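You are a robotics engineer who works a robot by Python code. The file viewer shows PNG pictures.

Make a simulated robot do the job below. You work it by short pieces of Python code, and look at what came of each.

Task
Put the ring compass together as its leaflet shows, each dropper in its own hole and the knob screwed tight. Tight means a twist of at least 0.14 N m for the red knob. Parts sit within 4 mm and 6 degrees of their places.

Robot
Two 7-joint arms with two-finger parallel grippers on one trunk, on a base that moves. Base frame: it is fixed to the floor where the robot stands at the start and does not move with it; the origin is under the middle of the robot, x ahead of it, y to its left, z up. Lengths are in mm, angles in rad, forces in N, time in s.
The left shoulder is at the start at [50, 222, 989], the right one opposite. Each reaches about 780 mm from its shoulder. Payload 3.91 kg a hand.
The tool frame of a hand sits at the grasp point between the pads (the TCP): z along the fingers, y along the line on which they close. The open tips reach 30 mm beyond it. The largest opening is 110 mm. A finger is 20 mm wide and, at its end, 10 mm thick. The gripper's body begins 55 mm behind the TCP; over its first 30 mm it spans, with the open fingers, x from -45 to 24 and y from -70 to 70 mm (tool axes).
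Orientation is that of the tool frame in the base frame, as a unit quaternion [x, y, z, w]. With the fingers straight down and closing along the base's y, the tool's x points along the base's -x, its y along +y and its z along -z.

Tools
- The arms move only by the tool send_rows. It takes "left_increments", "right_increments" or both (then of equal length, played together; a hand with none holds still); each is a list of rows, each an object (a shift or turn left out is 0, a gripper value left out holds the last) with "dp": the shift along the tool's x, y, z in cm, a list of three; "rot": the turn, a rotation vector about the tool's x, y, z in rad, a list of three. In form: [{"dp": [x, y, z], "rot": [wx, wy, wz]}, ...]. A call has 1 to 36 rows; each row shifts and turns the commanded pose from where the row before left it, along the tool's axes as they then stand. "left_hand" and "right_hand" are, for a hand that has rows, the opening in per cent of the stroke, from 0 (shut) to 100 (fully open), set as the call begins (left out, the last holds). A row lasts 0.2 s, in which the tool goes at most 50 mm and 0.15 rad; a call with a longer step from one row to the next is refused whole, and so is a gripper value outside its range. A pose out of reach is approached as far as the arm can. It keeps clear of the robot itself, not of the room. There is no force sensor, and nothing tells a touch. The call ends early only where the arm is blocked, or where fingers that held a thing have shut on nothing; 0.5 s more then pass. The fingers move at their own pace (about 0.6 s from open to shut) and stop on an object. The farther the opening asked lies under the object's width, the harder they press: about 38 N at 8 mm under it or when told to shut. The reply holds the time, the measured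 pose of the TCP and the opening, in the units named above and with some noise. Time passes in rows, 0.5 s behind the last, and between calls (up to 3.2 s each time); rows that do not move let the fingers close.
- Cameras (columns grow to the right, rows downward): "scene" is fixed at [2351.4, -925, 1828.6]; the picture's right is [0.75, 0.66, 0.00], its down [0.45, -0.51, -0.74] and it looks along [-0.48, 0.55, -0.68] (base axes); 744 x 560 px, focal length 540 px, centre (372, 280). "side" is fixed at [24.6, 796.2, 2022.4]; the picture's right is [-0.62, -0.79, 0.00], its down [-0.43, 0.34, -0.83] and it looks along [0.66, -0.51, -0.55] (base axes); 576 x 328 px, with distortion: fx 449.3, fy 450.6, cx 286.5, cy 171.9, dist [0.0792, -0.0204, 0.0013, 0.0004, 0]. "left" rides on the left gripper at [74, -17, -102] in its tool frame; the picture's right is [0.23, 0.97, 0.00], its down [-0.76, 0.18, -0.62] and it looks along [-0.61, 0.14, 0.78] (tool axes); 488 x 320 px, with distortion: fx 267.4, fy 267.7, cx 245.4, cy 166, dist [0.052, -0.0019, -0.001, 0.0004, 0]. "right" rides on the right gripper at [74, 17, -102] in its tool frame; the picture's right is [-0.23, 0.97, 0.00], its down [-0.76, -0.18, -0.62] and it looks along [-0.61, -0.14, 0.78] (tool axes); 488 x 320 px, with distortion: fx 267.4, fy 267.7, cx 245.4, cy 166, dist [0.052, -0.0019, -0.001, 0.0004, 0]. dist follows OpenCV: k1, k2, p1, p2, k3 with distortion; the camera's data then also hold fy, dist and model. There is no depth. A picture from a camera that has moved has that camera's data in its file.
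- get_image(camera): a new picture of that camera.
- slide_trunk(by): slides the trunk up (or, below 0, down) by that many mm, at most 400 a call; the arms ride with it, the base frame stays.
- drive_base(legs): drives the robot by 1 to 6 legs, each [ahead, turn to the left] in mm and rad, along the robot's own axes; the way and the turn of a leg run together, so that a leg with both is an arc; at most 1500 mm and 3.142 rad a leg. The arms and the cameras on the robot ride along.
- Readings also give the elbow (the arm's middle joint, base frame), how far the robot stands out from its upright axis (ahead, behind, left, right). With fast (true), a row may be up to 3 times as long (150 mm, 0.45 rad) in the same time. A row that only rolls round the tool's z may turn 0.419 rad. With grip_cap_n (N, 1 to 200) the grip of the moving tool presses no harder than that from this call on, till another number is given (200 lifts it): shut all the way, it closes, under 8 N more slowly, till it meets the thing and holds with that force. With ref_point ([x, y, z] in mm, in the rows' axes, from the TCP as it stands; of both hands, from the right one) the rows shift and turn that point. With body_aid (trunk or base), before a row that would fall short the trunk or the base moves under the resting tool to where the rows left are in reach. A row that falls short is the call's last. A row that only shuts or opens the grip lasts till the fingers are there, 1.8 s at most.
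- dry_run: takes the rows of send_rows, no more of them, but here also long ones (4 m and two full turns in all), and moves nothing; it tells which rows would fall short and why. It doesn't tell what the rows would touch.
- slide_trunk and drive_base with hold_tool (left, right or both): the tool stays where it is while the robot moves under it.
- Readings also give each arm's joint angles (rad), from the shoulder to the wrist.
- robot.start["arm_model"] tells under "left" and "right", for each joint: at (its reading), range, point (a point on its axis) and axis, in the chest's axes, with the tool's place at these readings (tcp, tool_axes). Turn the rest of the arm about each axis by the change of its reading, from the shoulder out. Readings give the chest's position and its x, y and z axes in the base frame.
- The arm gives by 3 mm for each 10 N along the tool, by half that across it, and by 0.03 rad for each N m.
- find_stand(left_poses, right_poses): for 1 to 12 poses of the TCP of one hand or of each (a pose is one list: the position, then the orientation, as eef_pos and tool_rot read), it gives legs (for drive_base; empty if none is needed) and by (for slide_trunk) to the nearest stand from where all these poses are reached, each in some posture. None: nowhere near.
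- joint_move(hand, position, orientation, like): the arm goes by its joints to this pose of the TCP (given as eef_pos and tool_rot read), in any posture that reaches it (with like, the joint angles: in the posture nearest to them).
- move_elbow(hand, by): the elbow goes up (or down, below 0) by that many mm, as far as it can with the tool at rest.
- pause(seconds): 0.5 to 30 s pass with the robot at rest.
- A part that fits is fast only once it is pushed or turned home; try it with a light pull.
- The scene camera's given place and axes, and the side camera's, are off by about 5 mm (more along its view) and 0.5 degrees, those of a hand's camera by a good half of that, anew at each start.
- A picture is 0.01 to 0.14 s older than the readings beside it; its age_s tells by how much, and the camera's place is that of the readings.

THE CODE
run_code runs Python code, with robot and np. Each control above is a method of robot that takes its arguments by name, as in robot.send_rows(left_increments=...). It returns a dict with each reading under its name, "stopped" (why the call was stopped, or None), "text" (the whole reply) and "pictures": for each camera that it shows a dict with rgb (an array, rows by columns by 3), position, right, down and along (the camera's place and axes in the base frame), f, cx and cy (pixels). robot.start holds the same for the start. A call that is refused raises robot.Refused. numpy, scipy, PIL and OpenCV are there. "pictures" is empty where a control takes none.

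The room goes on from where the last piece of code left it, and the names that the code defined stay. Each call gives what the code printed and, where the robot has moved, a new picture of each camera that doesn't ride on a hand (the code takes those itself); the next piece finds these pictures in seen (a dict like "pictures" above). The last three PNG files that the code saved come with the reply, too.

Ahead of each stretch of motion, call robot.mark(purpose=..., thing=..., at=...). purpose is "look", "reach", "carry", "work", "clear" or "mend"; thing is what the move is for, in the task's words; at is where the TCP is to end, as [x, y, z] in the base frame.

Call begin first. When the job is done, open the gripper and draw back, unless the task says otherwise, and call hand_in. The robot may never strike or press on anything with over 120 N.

Request:
begin()

```text
The code runs in /workdir/runs/start0.
time_s: 0.0
left_eef_pos: [439.9, 154.7, 1047.5]
left_tool_rot: [-0.001, 1.0, 0.0, 0.0]
left_opening: 110.2
left_joint angles: [2.033, 0.555, -1.405, 1.438, -1.203, 2.011, -2.14]
left_elbow: [285.3, 362.6, 1108.0]
right_eef_pos: [343.7, -208.4, 1070.3]
right_tool_rot: [0.0, 1.0, 0.0, 0.0]
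right_opening: 109.9
right_joint angles: [2.265, 0.838, -1.508, 1.777, -0.949, 2.011, -2.044]
right_elbow: [213.6, -428.4, 1127.2]
trunk travel left (down, up): [-231.0, 252.0]
robot x, y, heading: [2.8, 0.5, 0.001]
stands out: [486.0, 293.0, 429.0, 493.0]
chest position: [0.5, 1.1, 989.8]
chest axes: [[1.0, 0.0, 0.0], [0.0, 1.0, 0.0], [0.0, 0.0, 1.0]]
at 0 s; pictures: scene, side
```

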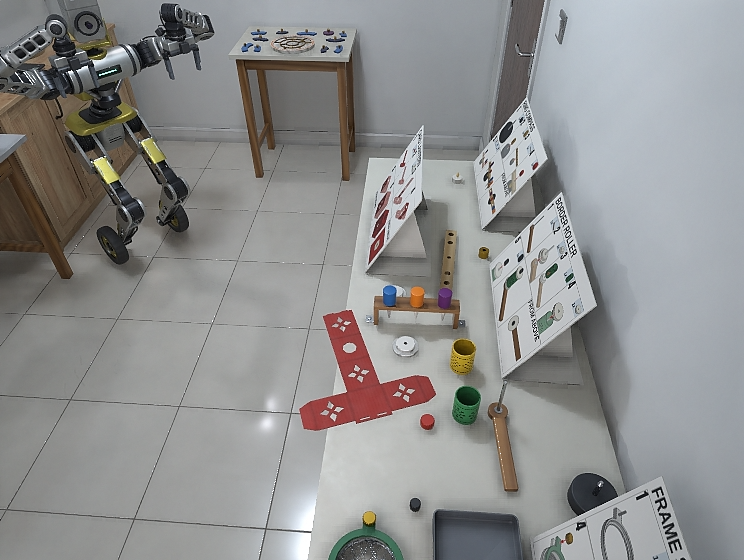

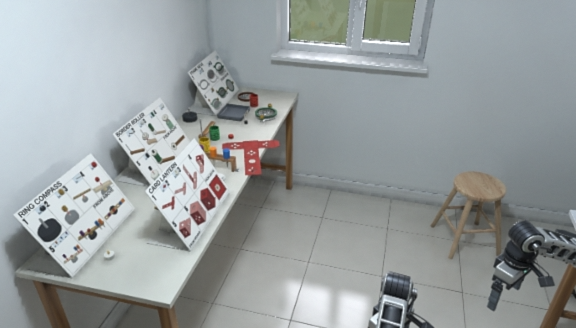

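```python
from PIL import Image
import cv2, json
print(robot.start.keys())
for k,v in robot.start.items():
    if k not in ('pictures','text'): print(k, v)
P=robot.start['pictures']
for c in P: print(c,{k:v for k,v in P[c].items() if k!='rgb'})
def crop(img,box,s,name):
    im=Image.fromarray(img).crop(box); im=im.resize((int(im.width*s),int(im.height*s)),Image.LANCZOS); im.save(name)
crop(P['scene']['rgb'],(320,80,640,440),3.5,'a.png')
crop(P['side']['rgb'],(0,40,320,300),4.5,'b.png')
```

```text
dict_keys(['stopped', 'text', 'time_s', 'left_eef_pos', 'left_tool_rot', 'left_opening', 'left_joint angles', 'left_elbow', 'right_eef_pos', 'right_tool_rot', 'right_opening', 'right_joint angles', 'right_elbow', 'trunk travel left (down, up)', 'robot x, y, heading', 'stands out', 'chest position', 'chest axes', 'pictures', 'arm_model'])
stopped None
time_s 0.0
left_eef_pos [439.9, 154.7, 1047.5]
left_tool_rot [-0.001, 1.0, 0.0, 0.0]
left_opening 110.2
left_joint angles [2.033, 0.555, -1.405, 1.438, -1.203, 2.011, -2.14]
left_elbow [285.3, 362.6, 1108.0]
right_eef_pos [343.7, -208.4, 1070.3]
right_tool_rot [0.0, 1.0, 0.0, 0.0]
right_opening 109.9
right_joint angles [2.265, 0.838, -1.508, 1.777, -0.949, 2.011, -2.044]
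right_elbow [213.6, -428.4, 1127.2]
trunk travel left (down, up) [-231.0, 252.0]
robot x, y, heading [2.8, 0.5, 0.001]
stands out [486.0, 293.0, 429.0, 493.0]
chest position [0.5, 1.1, 989.8]
chest axes [[1.0, 0.0, 0.0], [0.0, 1.0, 0.0], [0.0, 0.0, 1.0]]
arm_model {'left': {'at': [2.03261, 0.55414, -1.40516, 1.43815, -1.20306, 2.00992, -2.13977], 'range': [[-1.15192, 2.96706], [-0.40143, 2.56563], [-2.56563, 2.56563], [0.03491, 2.51327], [-2.86234, 2.86234], [-2.00713, 2.00713], [-3.00197, 3.00197]], 'point': [[50.0, 157.8, 0.0], [50.0, 222.2, 0.0], [118.0, 269.2, 33.8], [284.4, 362.1, 120.3], [343.4, 304.5, 166.1], [439.1, 155.3, 249.4], [439.1, 155.3, 194.4]], 'axis': [[0.0, -1.0, 0.0], [-0.4456, 0.0, 0.8953], [-0.7613, -0.5263, -0.3789], [0.5171, -0.1401, -0.8444], [-0.4885, 0.7618, -0.4256], [0.8418, 0.5399, 0.0001], [-0.0004, 0.0003, 1.0]], 'slides': [False, False, False, False, False, False, False], 'tcp': [439.2, 155.3, 59.4], 'tool_axes': [[-1.0, -0.0014, -0.0003], [-0.0014, 1.0, -0.0003], [0.0004, -0.0003, -1.0]]}, 'right': {'at': [2.26614, 0.83776, -1.50727, 1.7764, -0.94981, 2.00992, -2.0443], 'range': [[-1.15192, 2.96706], [-0.40143, 2.56563], [-2.56563, 2.56563], [0.03491, 2.51327], [-2.86234, 2.86234], [-2.00713, 2.00713], [-3.00197, 3.00197]], 'point': [[50.0, -157.8, 0.0], [50.0, -222.2, 0.0], [95.9, -288.6, 38.3], [213.5, -430.0, 138.1], [263.7, -367.6, 187.8], [344.6, -209.9, 271.1], [344.6, -209.9, 216.1]], 'axis': [[0.0, -1.0, 0.0], [0.6407, 0.0, -0.7678], [0.5138, -0.7431, 0.4287], [-0.6756, -0.0425, 0.7361], [0.4127, 0.8055, 0.4253], [-0.89, 0.456, 0.0], [0.0, 0.0001, -1.0]], 'slides': [False, False, False, False, False, False, False], 'tcp': [344.6, -209.9, 81.1], 'tool_axes': [[-1.0, 0.0, 0.0], [0.0, 1.0, 0.0001], [0.0, 0.0001, -1.0]]}}
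scene {'position': array([2351.4, -925. , 1828.6]), 'right': array([0.7528, 0.6583, 0.    ]), 'down': array([ 0.446 , -0.51  , -0.7355]), 'along': array([-0.4842,  0.5536, -0.6776]), 'f': 539.5, 'cx': 372.0, 'cy': 280.0, 'age_s': 0.02}
right {'position': array([ 272.2, -194.4, 1173.3]), 'right': array([ 2.259e-01,  9.741e-01, -1.000e-04]), 'down': array([ 0.7618, -0.1766,  0.6233]), 'along': array([ 0.6071, -0.141 , -0.782 ]), 'f': 267.4, 'cx': 245.4, 'cy': 166.0, 'fy': 267.7, 'dist': array([ 0.052 , -0.0019, -0.001 ,  0.0004,  0.    ]), 'model': 'radial', 'age_s': 0.038}
left {'position': array([ 367. ,  136.9, 1149.6]), 'right': array([-2.283e-01,  9.735e-01, -5.000e-04]), 'down': array([0.7622, 0.1791, 0.622 ]), 'along': array([ 0.6057,  0.1417, -0.783 ]), 'f': 267.4, 'cx': 245.4, 'cy': 166.0, 'fy': 267.7, 'dist': array([ 0.052 , -0.0019, -0.001 ,  0.0004,  0.    ]), 'model': 'radial', 'age_s': 0.035}
side {'position': array([  24.6,  796.2, 2022.4]), 'right': array([-0.6168, -0.7871,  0.    ]), 'down': array([-0.4341,  0.3401, -0.8342]), 'along': array([ 0.6566, -0.5145, -0.5515]), 'f': 449.3, 'cx': 286.5, 'cy': 171.9, 'fy': 450.6, 'dist': array([ 0.0792, -0.0204,  0.0013,  0.0004,  0.    ]), 'model': 'radial', 'age_s': 0.03}
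at 0 s; pictures: a.png, b.png
```

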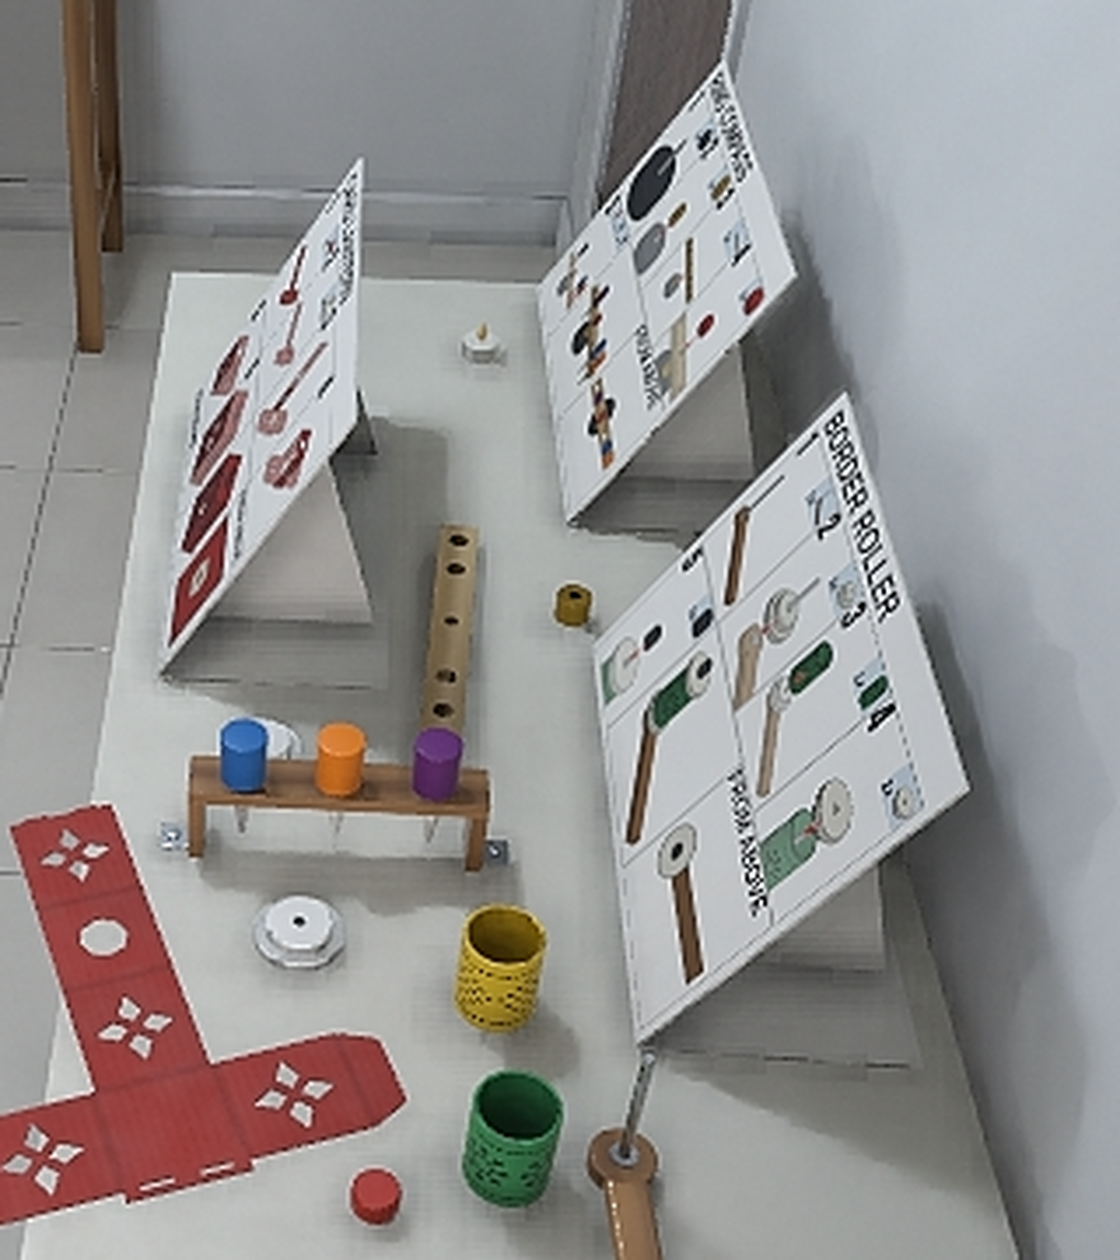

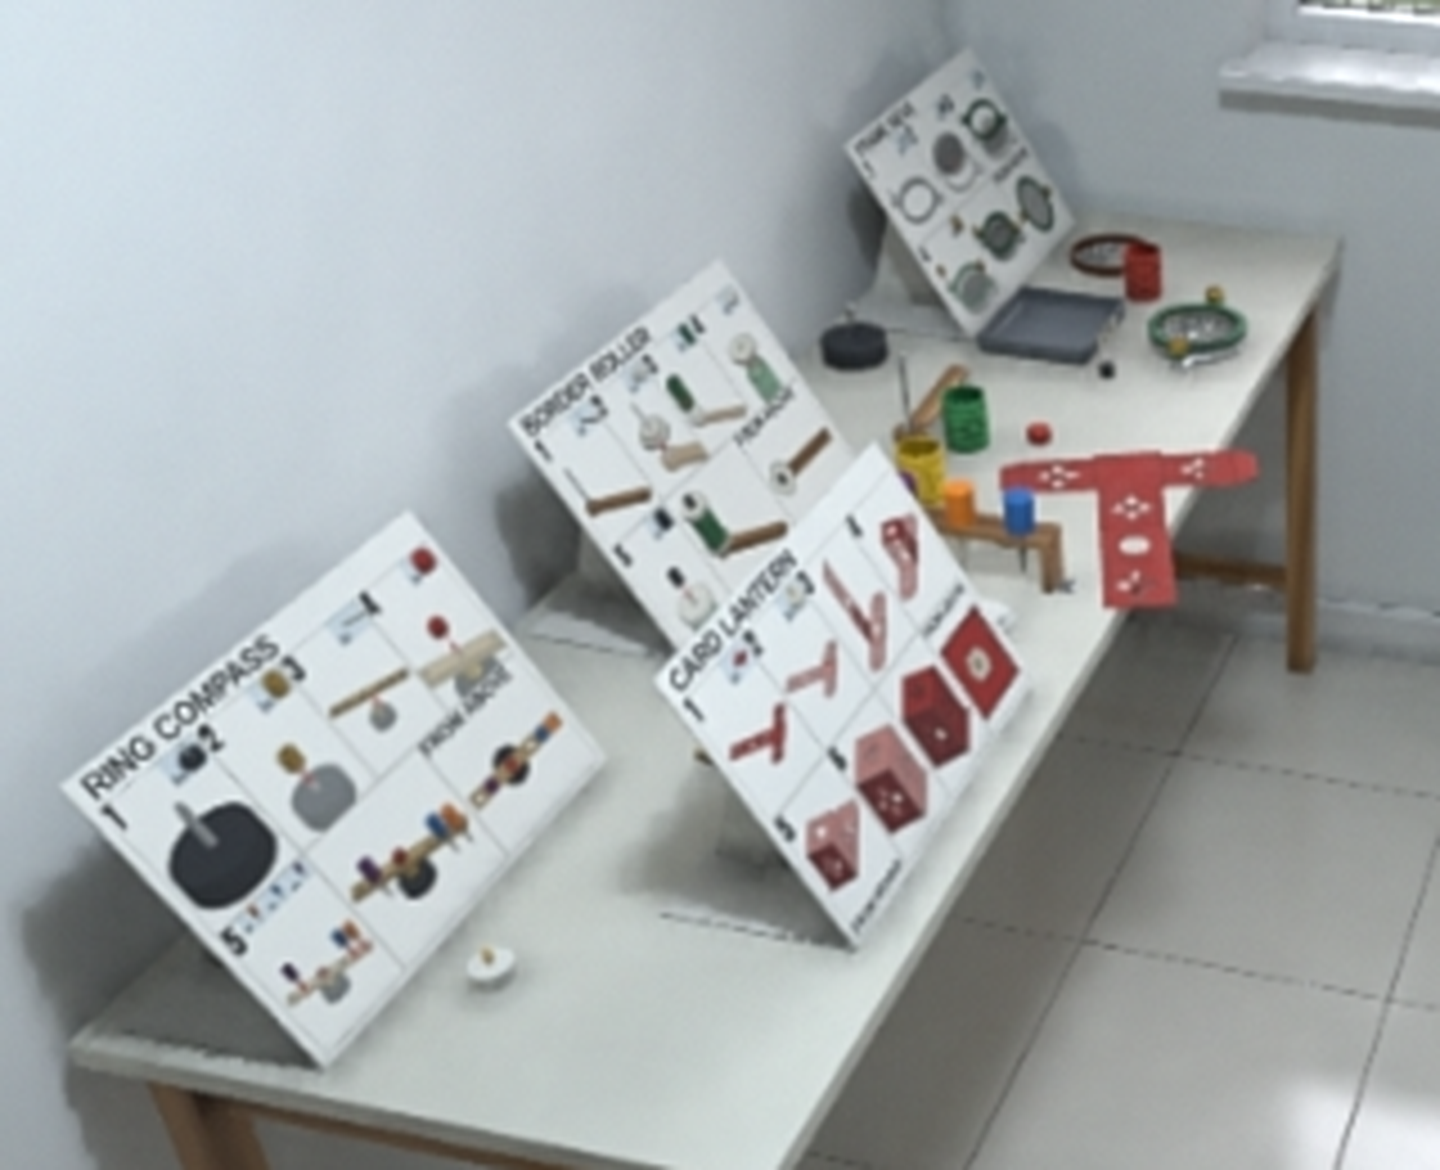

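```python
from scipy.spatial.transform import Rotation as Rot
def Kd(c):
    K=np.array([[c['f'],0,c['cx']],[0,c.get('fy',c['f']),c['cy']],[0,0,1.]]); d=np.array(c.get('dist',np.zeros(5)),float); return K,d
def Rc(c): return np.stack([c['right'],c['down'],c['along']],1)
def ray(c,uv):
    K,d=Kd(c); p=cv2.undistortPoints(np.array([[uv]],float),K,d)[0,0]
    v=Rc(c)@np.array([p[0],p[1],1]); return np.array(c['position'],float), v/np.linalg.norm(v)
def onz(c,uv,z):
    o,v=ray(c,uv); return o+v*(z-o[2])/v[2]
def proj(c,X):
    K,d=Kd(c); X=np.atleast_2d(np.array(X,float)); Y=(X-c['position'])@Rc(c)
    p,_=cv2.projectPoints(Y,np.zeros(3),np.zeros(3),K,d); return p[:,0].squeeze()
def tri(*obs):
    A=np.zeros((3,3));b=np.zeros(3);rs=[]
    for c,uv in obs:
        o,v=ray(c,uv); M=np.eye(3)-np.outer(v,v); A+=M;b+=M@o; rs.append((o,M))
    X=np.linalg.solve(A,b); return X,[round(float(np.linalg.norm(M@(X-o))),1) for o,M in rs]
def getpic(cam,n=1):
    ims=[]
    for i in range(n):
        r=robot.get_image(camera=cam); c=r['pictures'][cam]; ims.append(c['rgb'].astype(float))
    c=dict(c); c['rgb']=np.clip(np.mean(ims,0)+.5,0,255).astype(np.uint8); c['ims']=ims; return c
np.set_printoptions(precision=2,suppress=True,linewidth=150)
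r=robot.get_image(camera='scene'); print(r.keys(), r['text'])
S0=getpic('scene',6); D0=getpic('side',6)
print(np.std(S0['ims'],0).mean(), np.std(D0['ims'],0).mean())
crop(S0['rgb'],(300,280,744,560),3,'a.png')
crop(D0['rgb'],(10,145,140,285),9,'b.png')
L0=getpic('left'); R0=getpic('right')
Image.fromarray(np.hstack([L0['rgb'],R0['rgb']])).save('c.png')
```

```text
dict_keys(['stopped', 'text', 'taken', 'pictures']) taken
0.6621083839997034 0.6942986959032987
at 0 s; pictures: a.png, b.png, c.png
```

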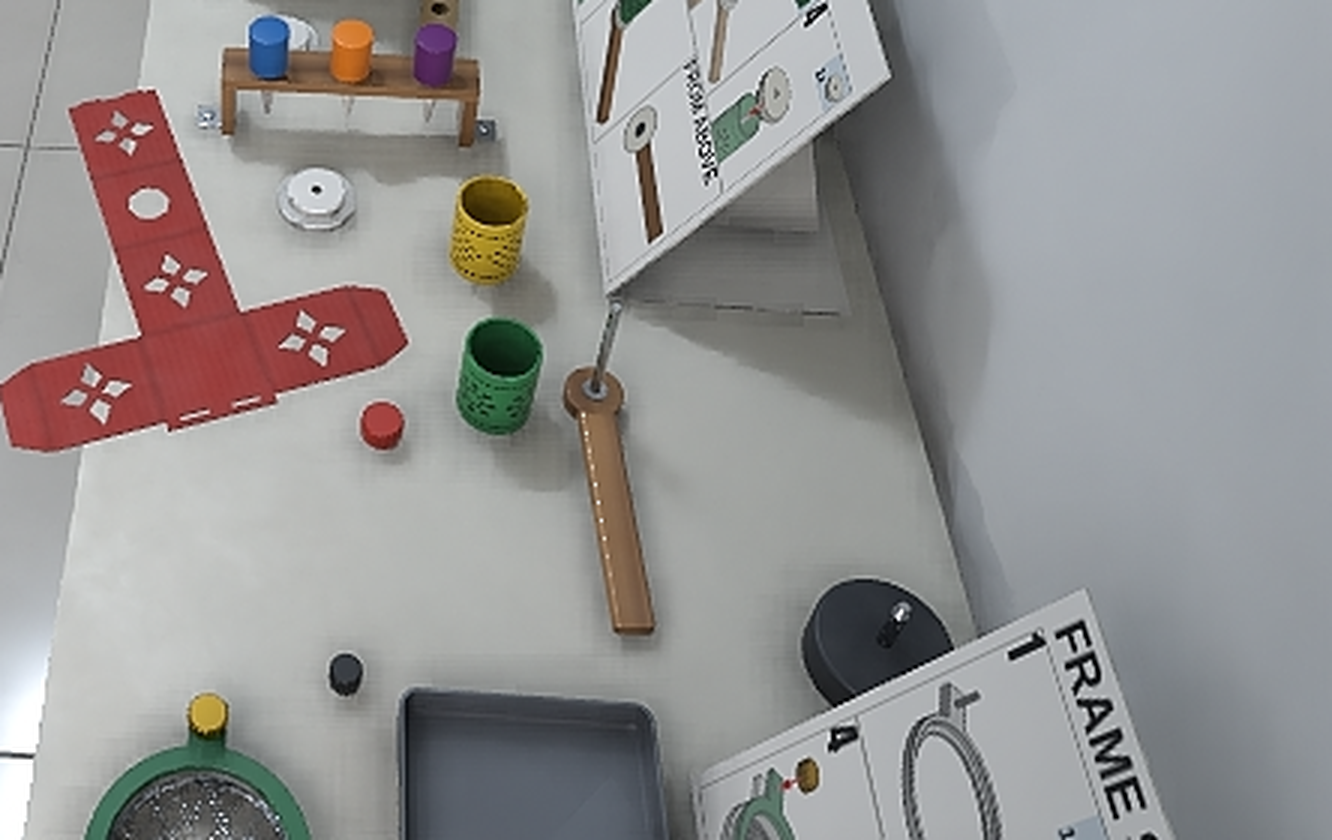

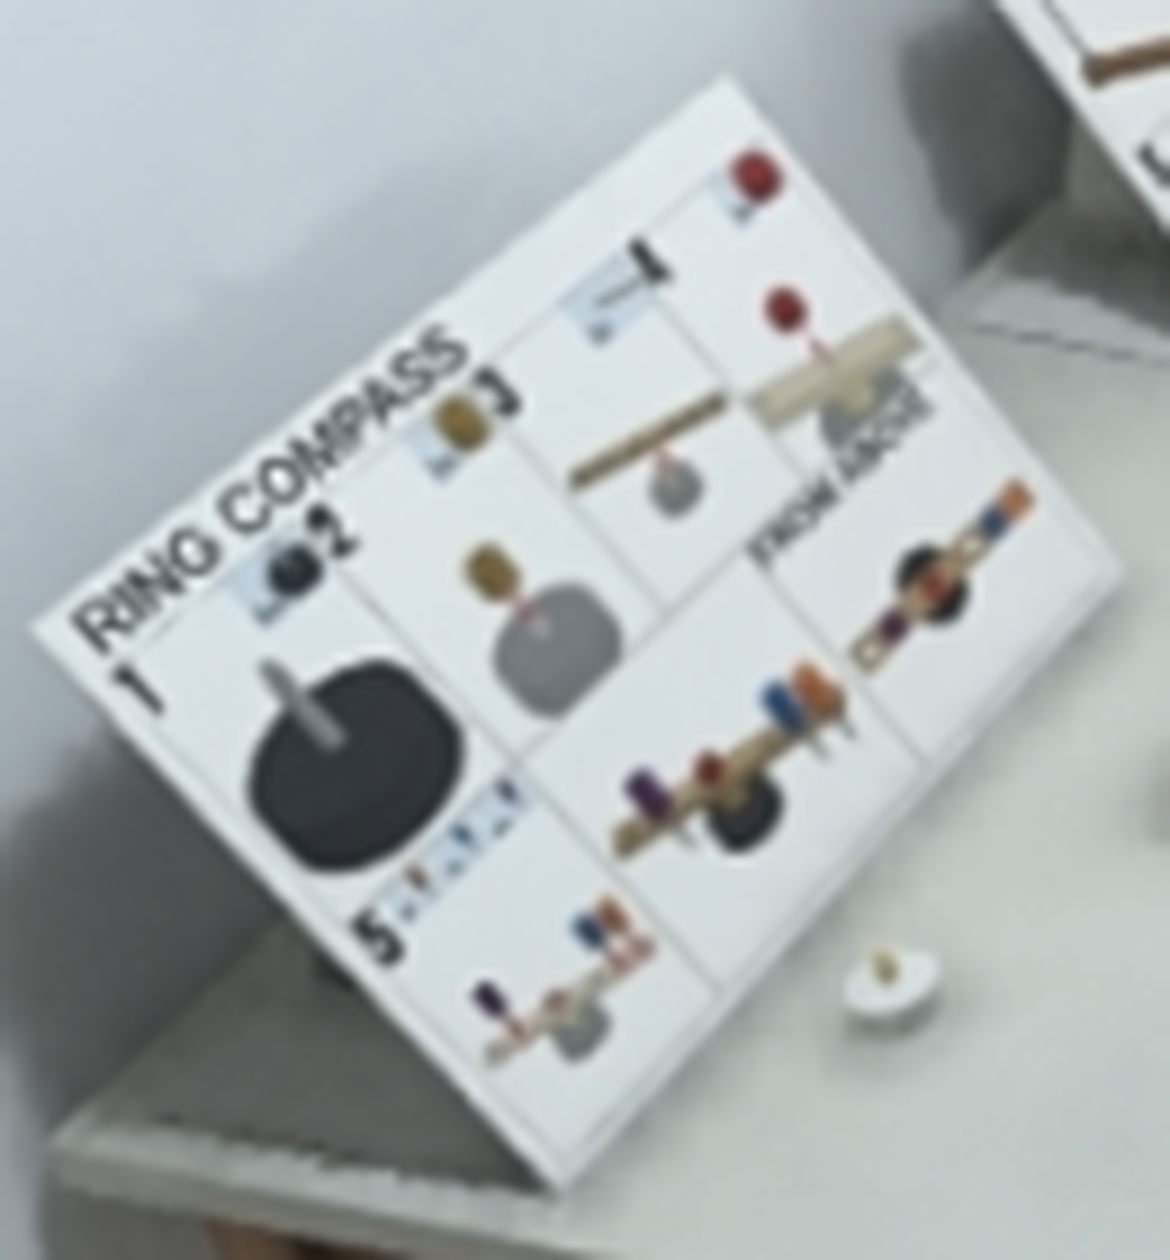

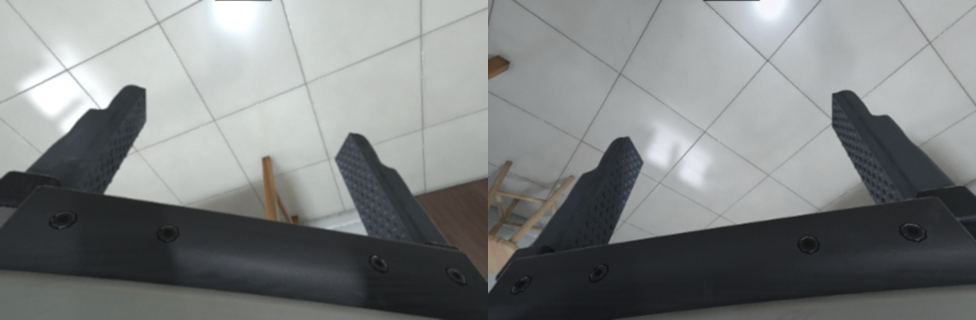

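```python
S=S0;D=D0
def a(u,v): return (320+u/3.5-.5+0.14,80+v/3.5-.5+.14)
def b(u,v): return (0+u/4.5-.39,40+v/4.5-.39)
def a2(u,v): return (300+u/3-.33,280+v/3-.33)
pts={'knob':(a2(382,420),b(1039,430)),'blue':(a(244,735),b(1018,495)),'orange':(a(342,738),b(959,487)),
'tealight':(a(482,328),b(488,955)),'black':(a2(346,668),b(1107,366)),'stud':(a2(901,610),b(852,310)),
'rc_tl':(a(724,62),b(62,788)),'rc_tr':(a(797,272),b(408,512)),'rc_br':(a(570,522),b(606,760)),'rc_bl':(a(537,287),b(325,1068)),
'cl_tl':(a(361,158),b(654,683)),'cl_tr':(a(358,425),b(874,443)),'br_tl':(a(846,392),b(506,422)),'br_tr':(a(969,790),b(720,258)),
'axle':(a2(616,302),b(902,357)),'green':(a2(503,347),b(965,393))}
W={}
for k,(p,q) in pts.items():
    X,e=tri((S,p),(D,q)); W[k]=X; print(k,X,e)
src=np.float32([b(62,788),b(408,512),b(606,760),b(325,1068)])
H=cv2.getPerspectiveTransform(src,np.float32([[0,0],[1200,0],[1200,850],[0,850]]))
Image.fromarray(cv2.warpPerspective(D['rgb'],H,(1200,850),flags=cv2.INTER_LANCZOS4)).save('a.png')
src=np.float32([a(724,62),a(797,272),a(570,522),a(537,287)])
H=cv2.getPerspectiveTransform(src,np.float32([[0,0],[1200,0],[1200,850],[0,850]]))
Image.fromarray(cv2.warpPerspective(S['rgb'],H,(1200,850),flags=cv2.INTER_LANCZOS4)).save('b.png')
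```

```text
knob [1997.88 -339.93  783.38] [3.7, 3.7]
blue [1730.06 -152.6   881.37] [3.4, 3.4]
orange [1785.62 -109.67  881.86] [4.2, 4.2]
tealight [1472.91  540.21  797.53] [3.2, 3.2]
black [2092.87 -506.26  782.89] [4.0, 4.0]
stud [2349.49 -268.73  839.8 ] [6.7, 6.7]
rc_tl [1572.76  770.74 1033.02] [1.1, 1.1]
rc_tr [1822.49  437.43 1036.98] [4.6, 4.6]
rc_br [1703.8   348.45  773.41] [4.6, 4.6]
rc_bl [1450.79  682.66  774.54] [2.0, 2.0]
cl_tl [1427.55  370.46 1033.77] [3.2, 3.2]
cl_tr [1680.59   32.5  1032.78] [3.9, 3.9]
br_tl [1934.93  303.17 1037.53] [2.8, 2.8]
br_tr [2182.52  -37.65 1036.26] [5.2, 5.2]
axle [2099.3  -211.96  886.23] [5.5, 5.5]
green [2046.25 -265.75  840.44] [4.8, 4.8]
at 0 s; pictures: a.png, b.png
```

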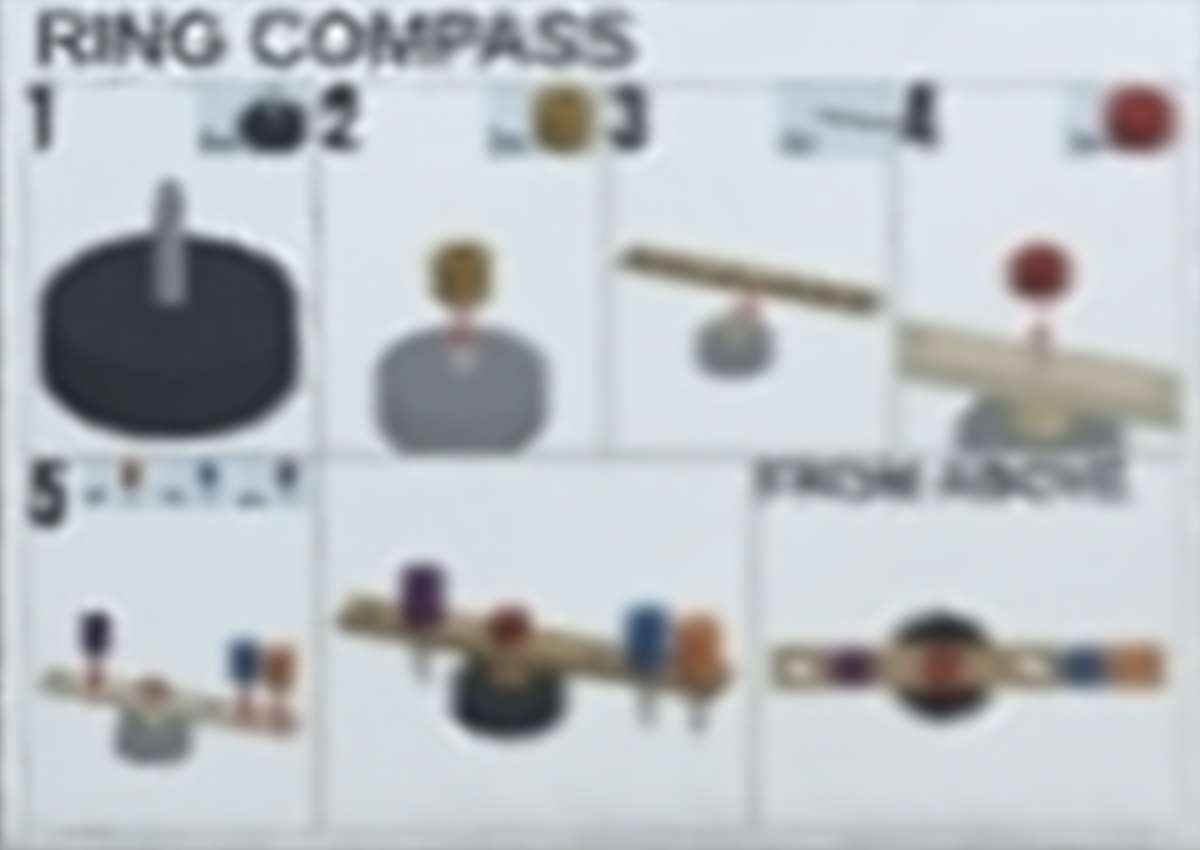

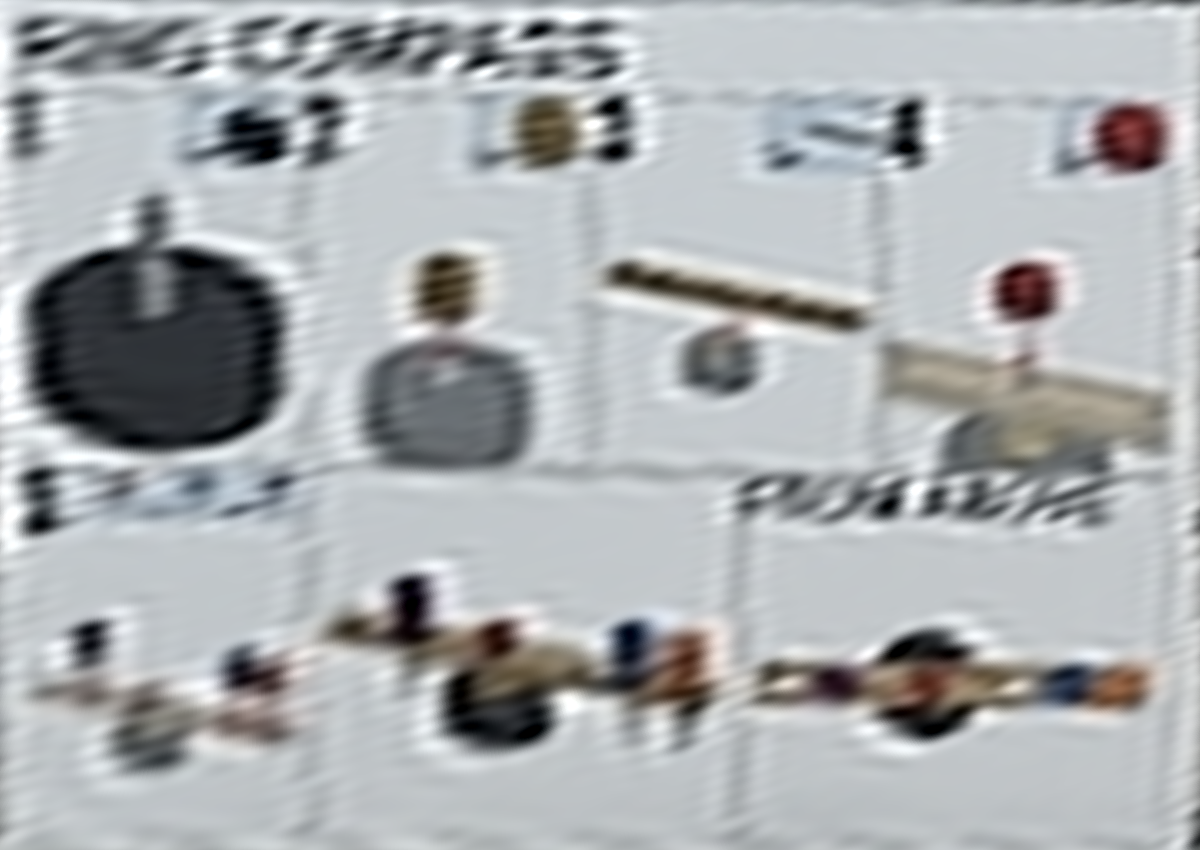

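```python
# table corners
for nm,p,q in [('far-left front',(368.7,157.5),(170.5,305)),]:
    print(nm,tri((S,p),(D,q)))
print('lantern hole',tri((S,a2(148,203)),(D,b(1135,545))))
print('lantern fl',tri((S,a2(311,338)),(D,b(1058,476))))
print('screw',tri((S,a2(207,117)),(D,b(1068,583))))
zt=768
e1=onz(S,(368.7,157.5),zt); e2=onz(S,(310.5,559),zt); print(e1,e2); d=(e1-e2)[:2]; h=np.arctan2(d[1],d[0])-np.pi/2; print(h)
e1=onz(D,(170.5,305),zt); e2=onz(D,(297.5,92.5),zt); print(e1,e2); d=(e1-e2)[:2]; h=np.arctan2(d[1],d[0])-np.pi/2; print(h)
h=0.64
U=np.array([np.cos(h),np.sin(h),0]);V=np.array([-np.sin(h),np.cos(h),0]);Z=np.array([0,0,1.])
def T(X): X=np.array(X,float); return np.array([X@U,X@V,X[2]])
def B(u,v,z): return u*U+v*V+z*Z
for k in W: print(k,T(W[k]))
def ortho(c,z,u0,u1,v0,v1,s=1,grid=100):
    vs=np.arange(v1,v0,-1/s); us=np.arange(u1,u0,-1/s)
    vv,uu=np.meshgrid(vs,us); X=uu[...,None]*U+vv[...,None]*V+z*Z
    Y=(X-c['position'])@Rc(c); K,d=Kd(c)
    x=Y[...,0]/Y[...,2];y=Y[...,1]/Y[...,2];r2=x*x+y*y;g=1+d[0]*r2+d[1]*r2*r2
    xd=x*g+2*d[2]*x*y+d[3]*(r2+2*x*x); yd=y*g+d[2]*(r2+2*y*y)+2*d[3]*x*y
    mx=K[0,0]*xd+K[0,2];my=K[1,1]*yd+K[1,2]; mx[(Y[...,2]<=0)|(r2>3)]=-10
    im=cv2.remap(c['rgb'],mx.astype(np.float32),my.astype(np.float32),cv2.INTER_CUBIC)
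    if grid:
        o=im.copy()
        for u in np.arange(np.ceil(u0/grid)*grid,u1,grid):
            yy=int((u1-u)*s); cv2.line(o,(0,yy),(im.shape[1],yy),(0,255,255),1); cv2.putText(im,str(int(u)),(2,yy-2),0,.45,(255,0,255),1); cv2.putText(o,str(int(u)),(2,yy-2),0,.45,(255,0,255),1)
        for v in np.arange(np.ceil(v0/grid)*grid,v1,grid):
            xx=int((v1-v)*s); cv2.line(o,(xx,0),(xx,im.shape[0]),(0,255,255),1); cv2.putText(im,str(int(v)),(xx+2,12),0,.45,(255,0,255),1);cv2.putText(o,str(int(v)),(xx+2,12),0,.45,(255,0,255),1)
        im=cv2.addWeighted(im,.7,o,.3,0)
    return im
def sv(im,n): Image.fromarray(im).save(n)
sv(ortho(S,zt,1000,1900,-2000,-200,0.9),'a.png')
sv(ortho(D,zt,1000,1900,-2500,-200,0.7),'b.png')
sv(np.hstack([ortho(S,0,-900,1900,-2700,700,0.25,500),ortho(D,0,-900,1900,-2700,700,0.25,500)]),'c.png')
```

```text
far-left front (array([1118.12,  459.27,  762.36]), [4.5, 4.5])
lantern hole (array([1715.23, -292.36,  769.33]), [3.8, 3.8])
lantern fl (array([1906.3 , -308.84,  769.16]), [3.5, 3.5])
screw (array([1689.71, -185.38,  772.66]), [2.3, 2.3])
[1125.71  457.1   768.  ] [2011.19 -709.65  768.  ]
0.6491870066958954
[1109.41  457.76  768.  ] [ 2249.37 -1043.21   768.  ]
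0.649542668785005
knob [ 1399.48 -1465.78   783.38]
blue [ 1296.55 -1155.59   881.37]
orange [ 1366.74 -1154.33   881.86]
tealight [1504.02 -446.31  797.53]
black [ 1376.34 -1655.92   782.89]
stud [ 1724.03 -1618.66   839.8 ]
rc_tl [1721.79 -321.04 1033.02]
rc_tr [1723.04 -737.52 1036.98]
rc_br [1574.71 -738.01  773.41]
rc_bl [1571.36 -318.85  774.54]
cl_tl [1366.26 -555.38 1033.77]
cl_tr [1367.41 -977.58 1032.78]
br_tl [1733.05 -912.36 1037.53]
br_tr [ 1728.1  -1333.59  1036.26]
axle [ 1557.26 -1423.71   886.23]
green [ 1482.58 -1435.17   840.44]
at 0 s; pictures: a.png, b.png, c.png
```

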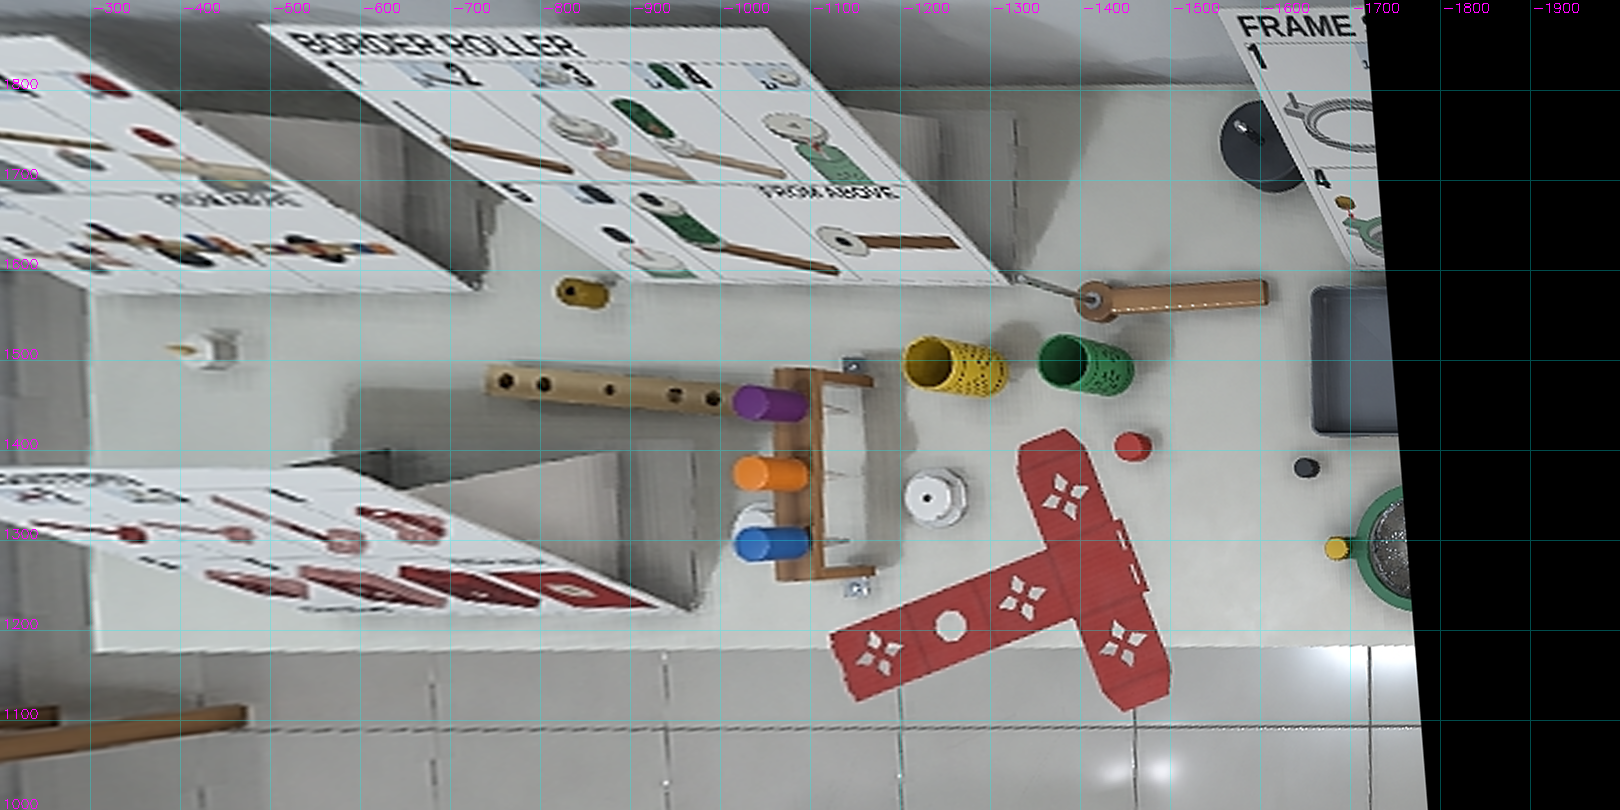

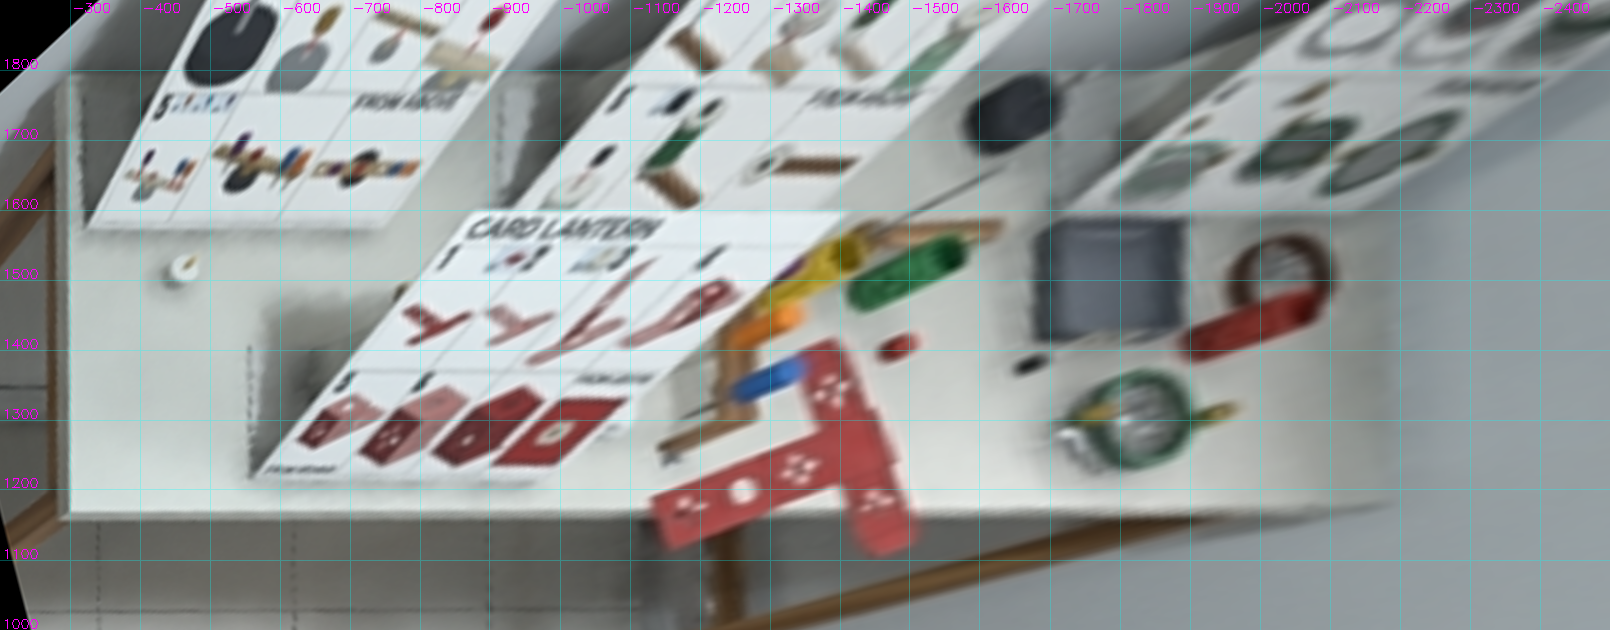

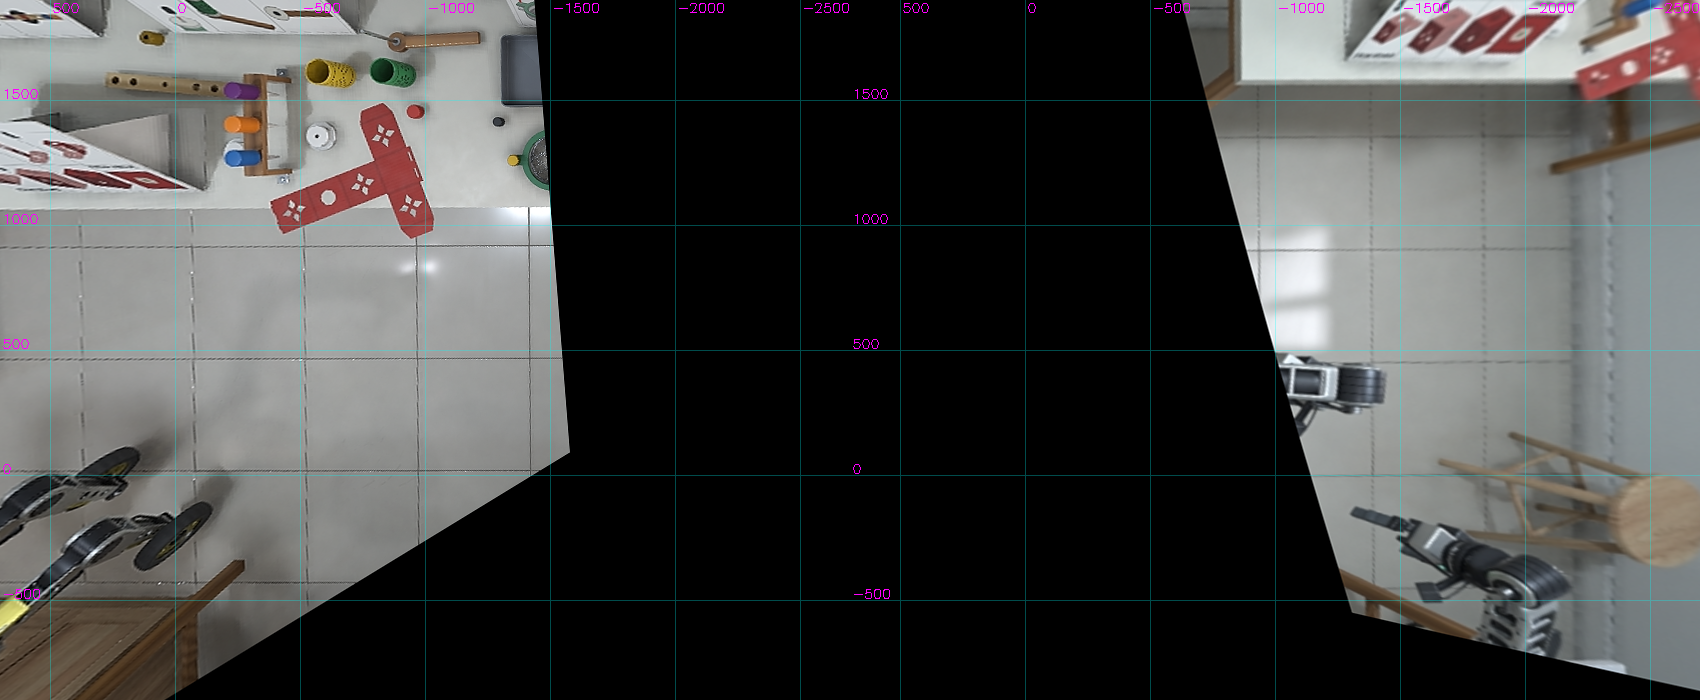

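```python
crop(S['rgb'],(0,0,240,290),4.5,'a.png')
crop(D['rgb'],(350,200,576,328),5,'b.png')
h=0.6493
U=np.array([np.cos(h),np.sin(h),0]);V=np.array([-np.sin(h),np.cos(h),0])
for k in W: print(k,T(W[k]))
r=robot.dry_run(left_increments=[{'dp':[0,0,2]},{'dp':[-2,0,2]}]); print({k:v for k,v in r.items()})
r=robot.dry_run(left_increments=[{'dp':[0,0,2]},{'dp':[-40,0,2]}]); print({k:v for k,v in r.items()})
def Rdown(yaw,tilt=0):
    # tool pointing down; -x tool toward heading yaw; tilt leans fingers forward
    return Rot.from_euler('z',yaw)*Rot.from_euler('y',-tilt)*Rot.from_quat([0,1,0,0])
for nm,p in [('stud',W['stud']),('spacer',onz(S,a(573,597),793))]:
    for t in (0,0.6):
        q=list(p)+list(Rdown(h,t).as_quat())
        for hand in ('left','right'):
            r=robot.find_stand(**{hand+'_poses':[q]}); print(nm,t,hand,r['text'])
```

```text
knob [ 1385.79 -1478.74   783.38]
blue [ 1285.74 -1167.59   881.37]
orange [ 1355.95 -1166.99   881.86]
tealight [1499.81 -460.28  797.53]
black [ 1360.89 -1668.65   782.89]
stud [ 1708.9  -1634.62   839.8 ]
rc_tl [1718.73 -337.03 1033.02]
rc_tr [1716.11 -753.51 1036.98]
rc_br [1567.77 -752.62  773.41]
rc_bl [1568.32 -333.45  774.54]
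cl_tl [1361.04 -568.06 1033.77]
cl_tr [1358.25 -990.25 1032.78]
br_tl [1724.49 -928.43 1037.53]
br_tr [ 1715.63 -1349.61  1036.26]
axle [ 1543.95 -1438.13   886.23]
green [ 1469.17 -1448.9    840.44]
{'stopped': None, 'text': 'every row is in reach', 'every row is in reach': '', 'pictures': {}}
{'stopped': None, 'text': 'left hand would fall short: row 2 (row 2: the arm is stretched; short by 251.0 mm and 0.0 rad; no clear posture reaches the last pose from here; it does with the base 300.0 mm ahead and 0.0 to the left; with body_aid the robot looks for a place from which the rows are in reach)', 'left hand would fall short': 'row 2 (row 2: the arm is stretched; short by 251.0 mm and 0.0 rad; no clear posture reaches the last pose from here; it does with the base 300.0 mm ahead and 0.0 to the left; with body_aid the robot looks for a place from which the rows are in reach)', 'pictures': {}}
stud 0 left legs: None
by: None
stud 0 right legs: None
by: None
stud 0.6 left legs: None
by: None
stud 0.6 right legs: None
by: None
spacer 0 left legs: [[1200.0, 0.0], [0.0, -0.262]]
by: 0.0
spacer 0 right legs: [[1200.0, 0.0], [0.0, 1.047]]
by: 0.0
spacer 0.6 left legs: [[1200.0, 0.0]]
by: 0.0
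spacer 0.6 right legs: [[0.0, 0.063], [1202.3, 0.0], [0.0, 0.461]]
by: 0.0
at 0 s; pictures: scene, side, a.png, b.png
```

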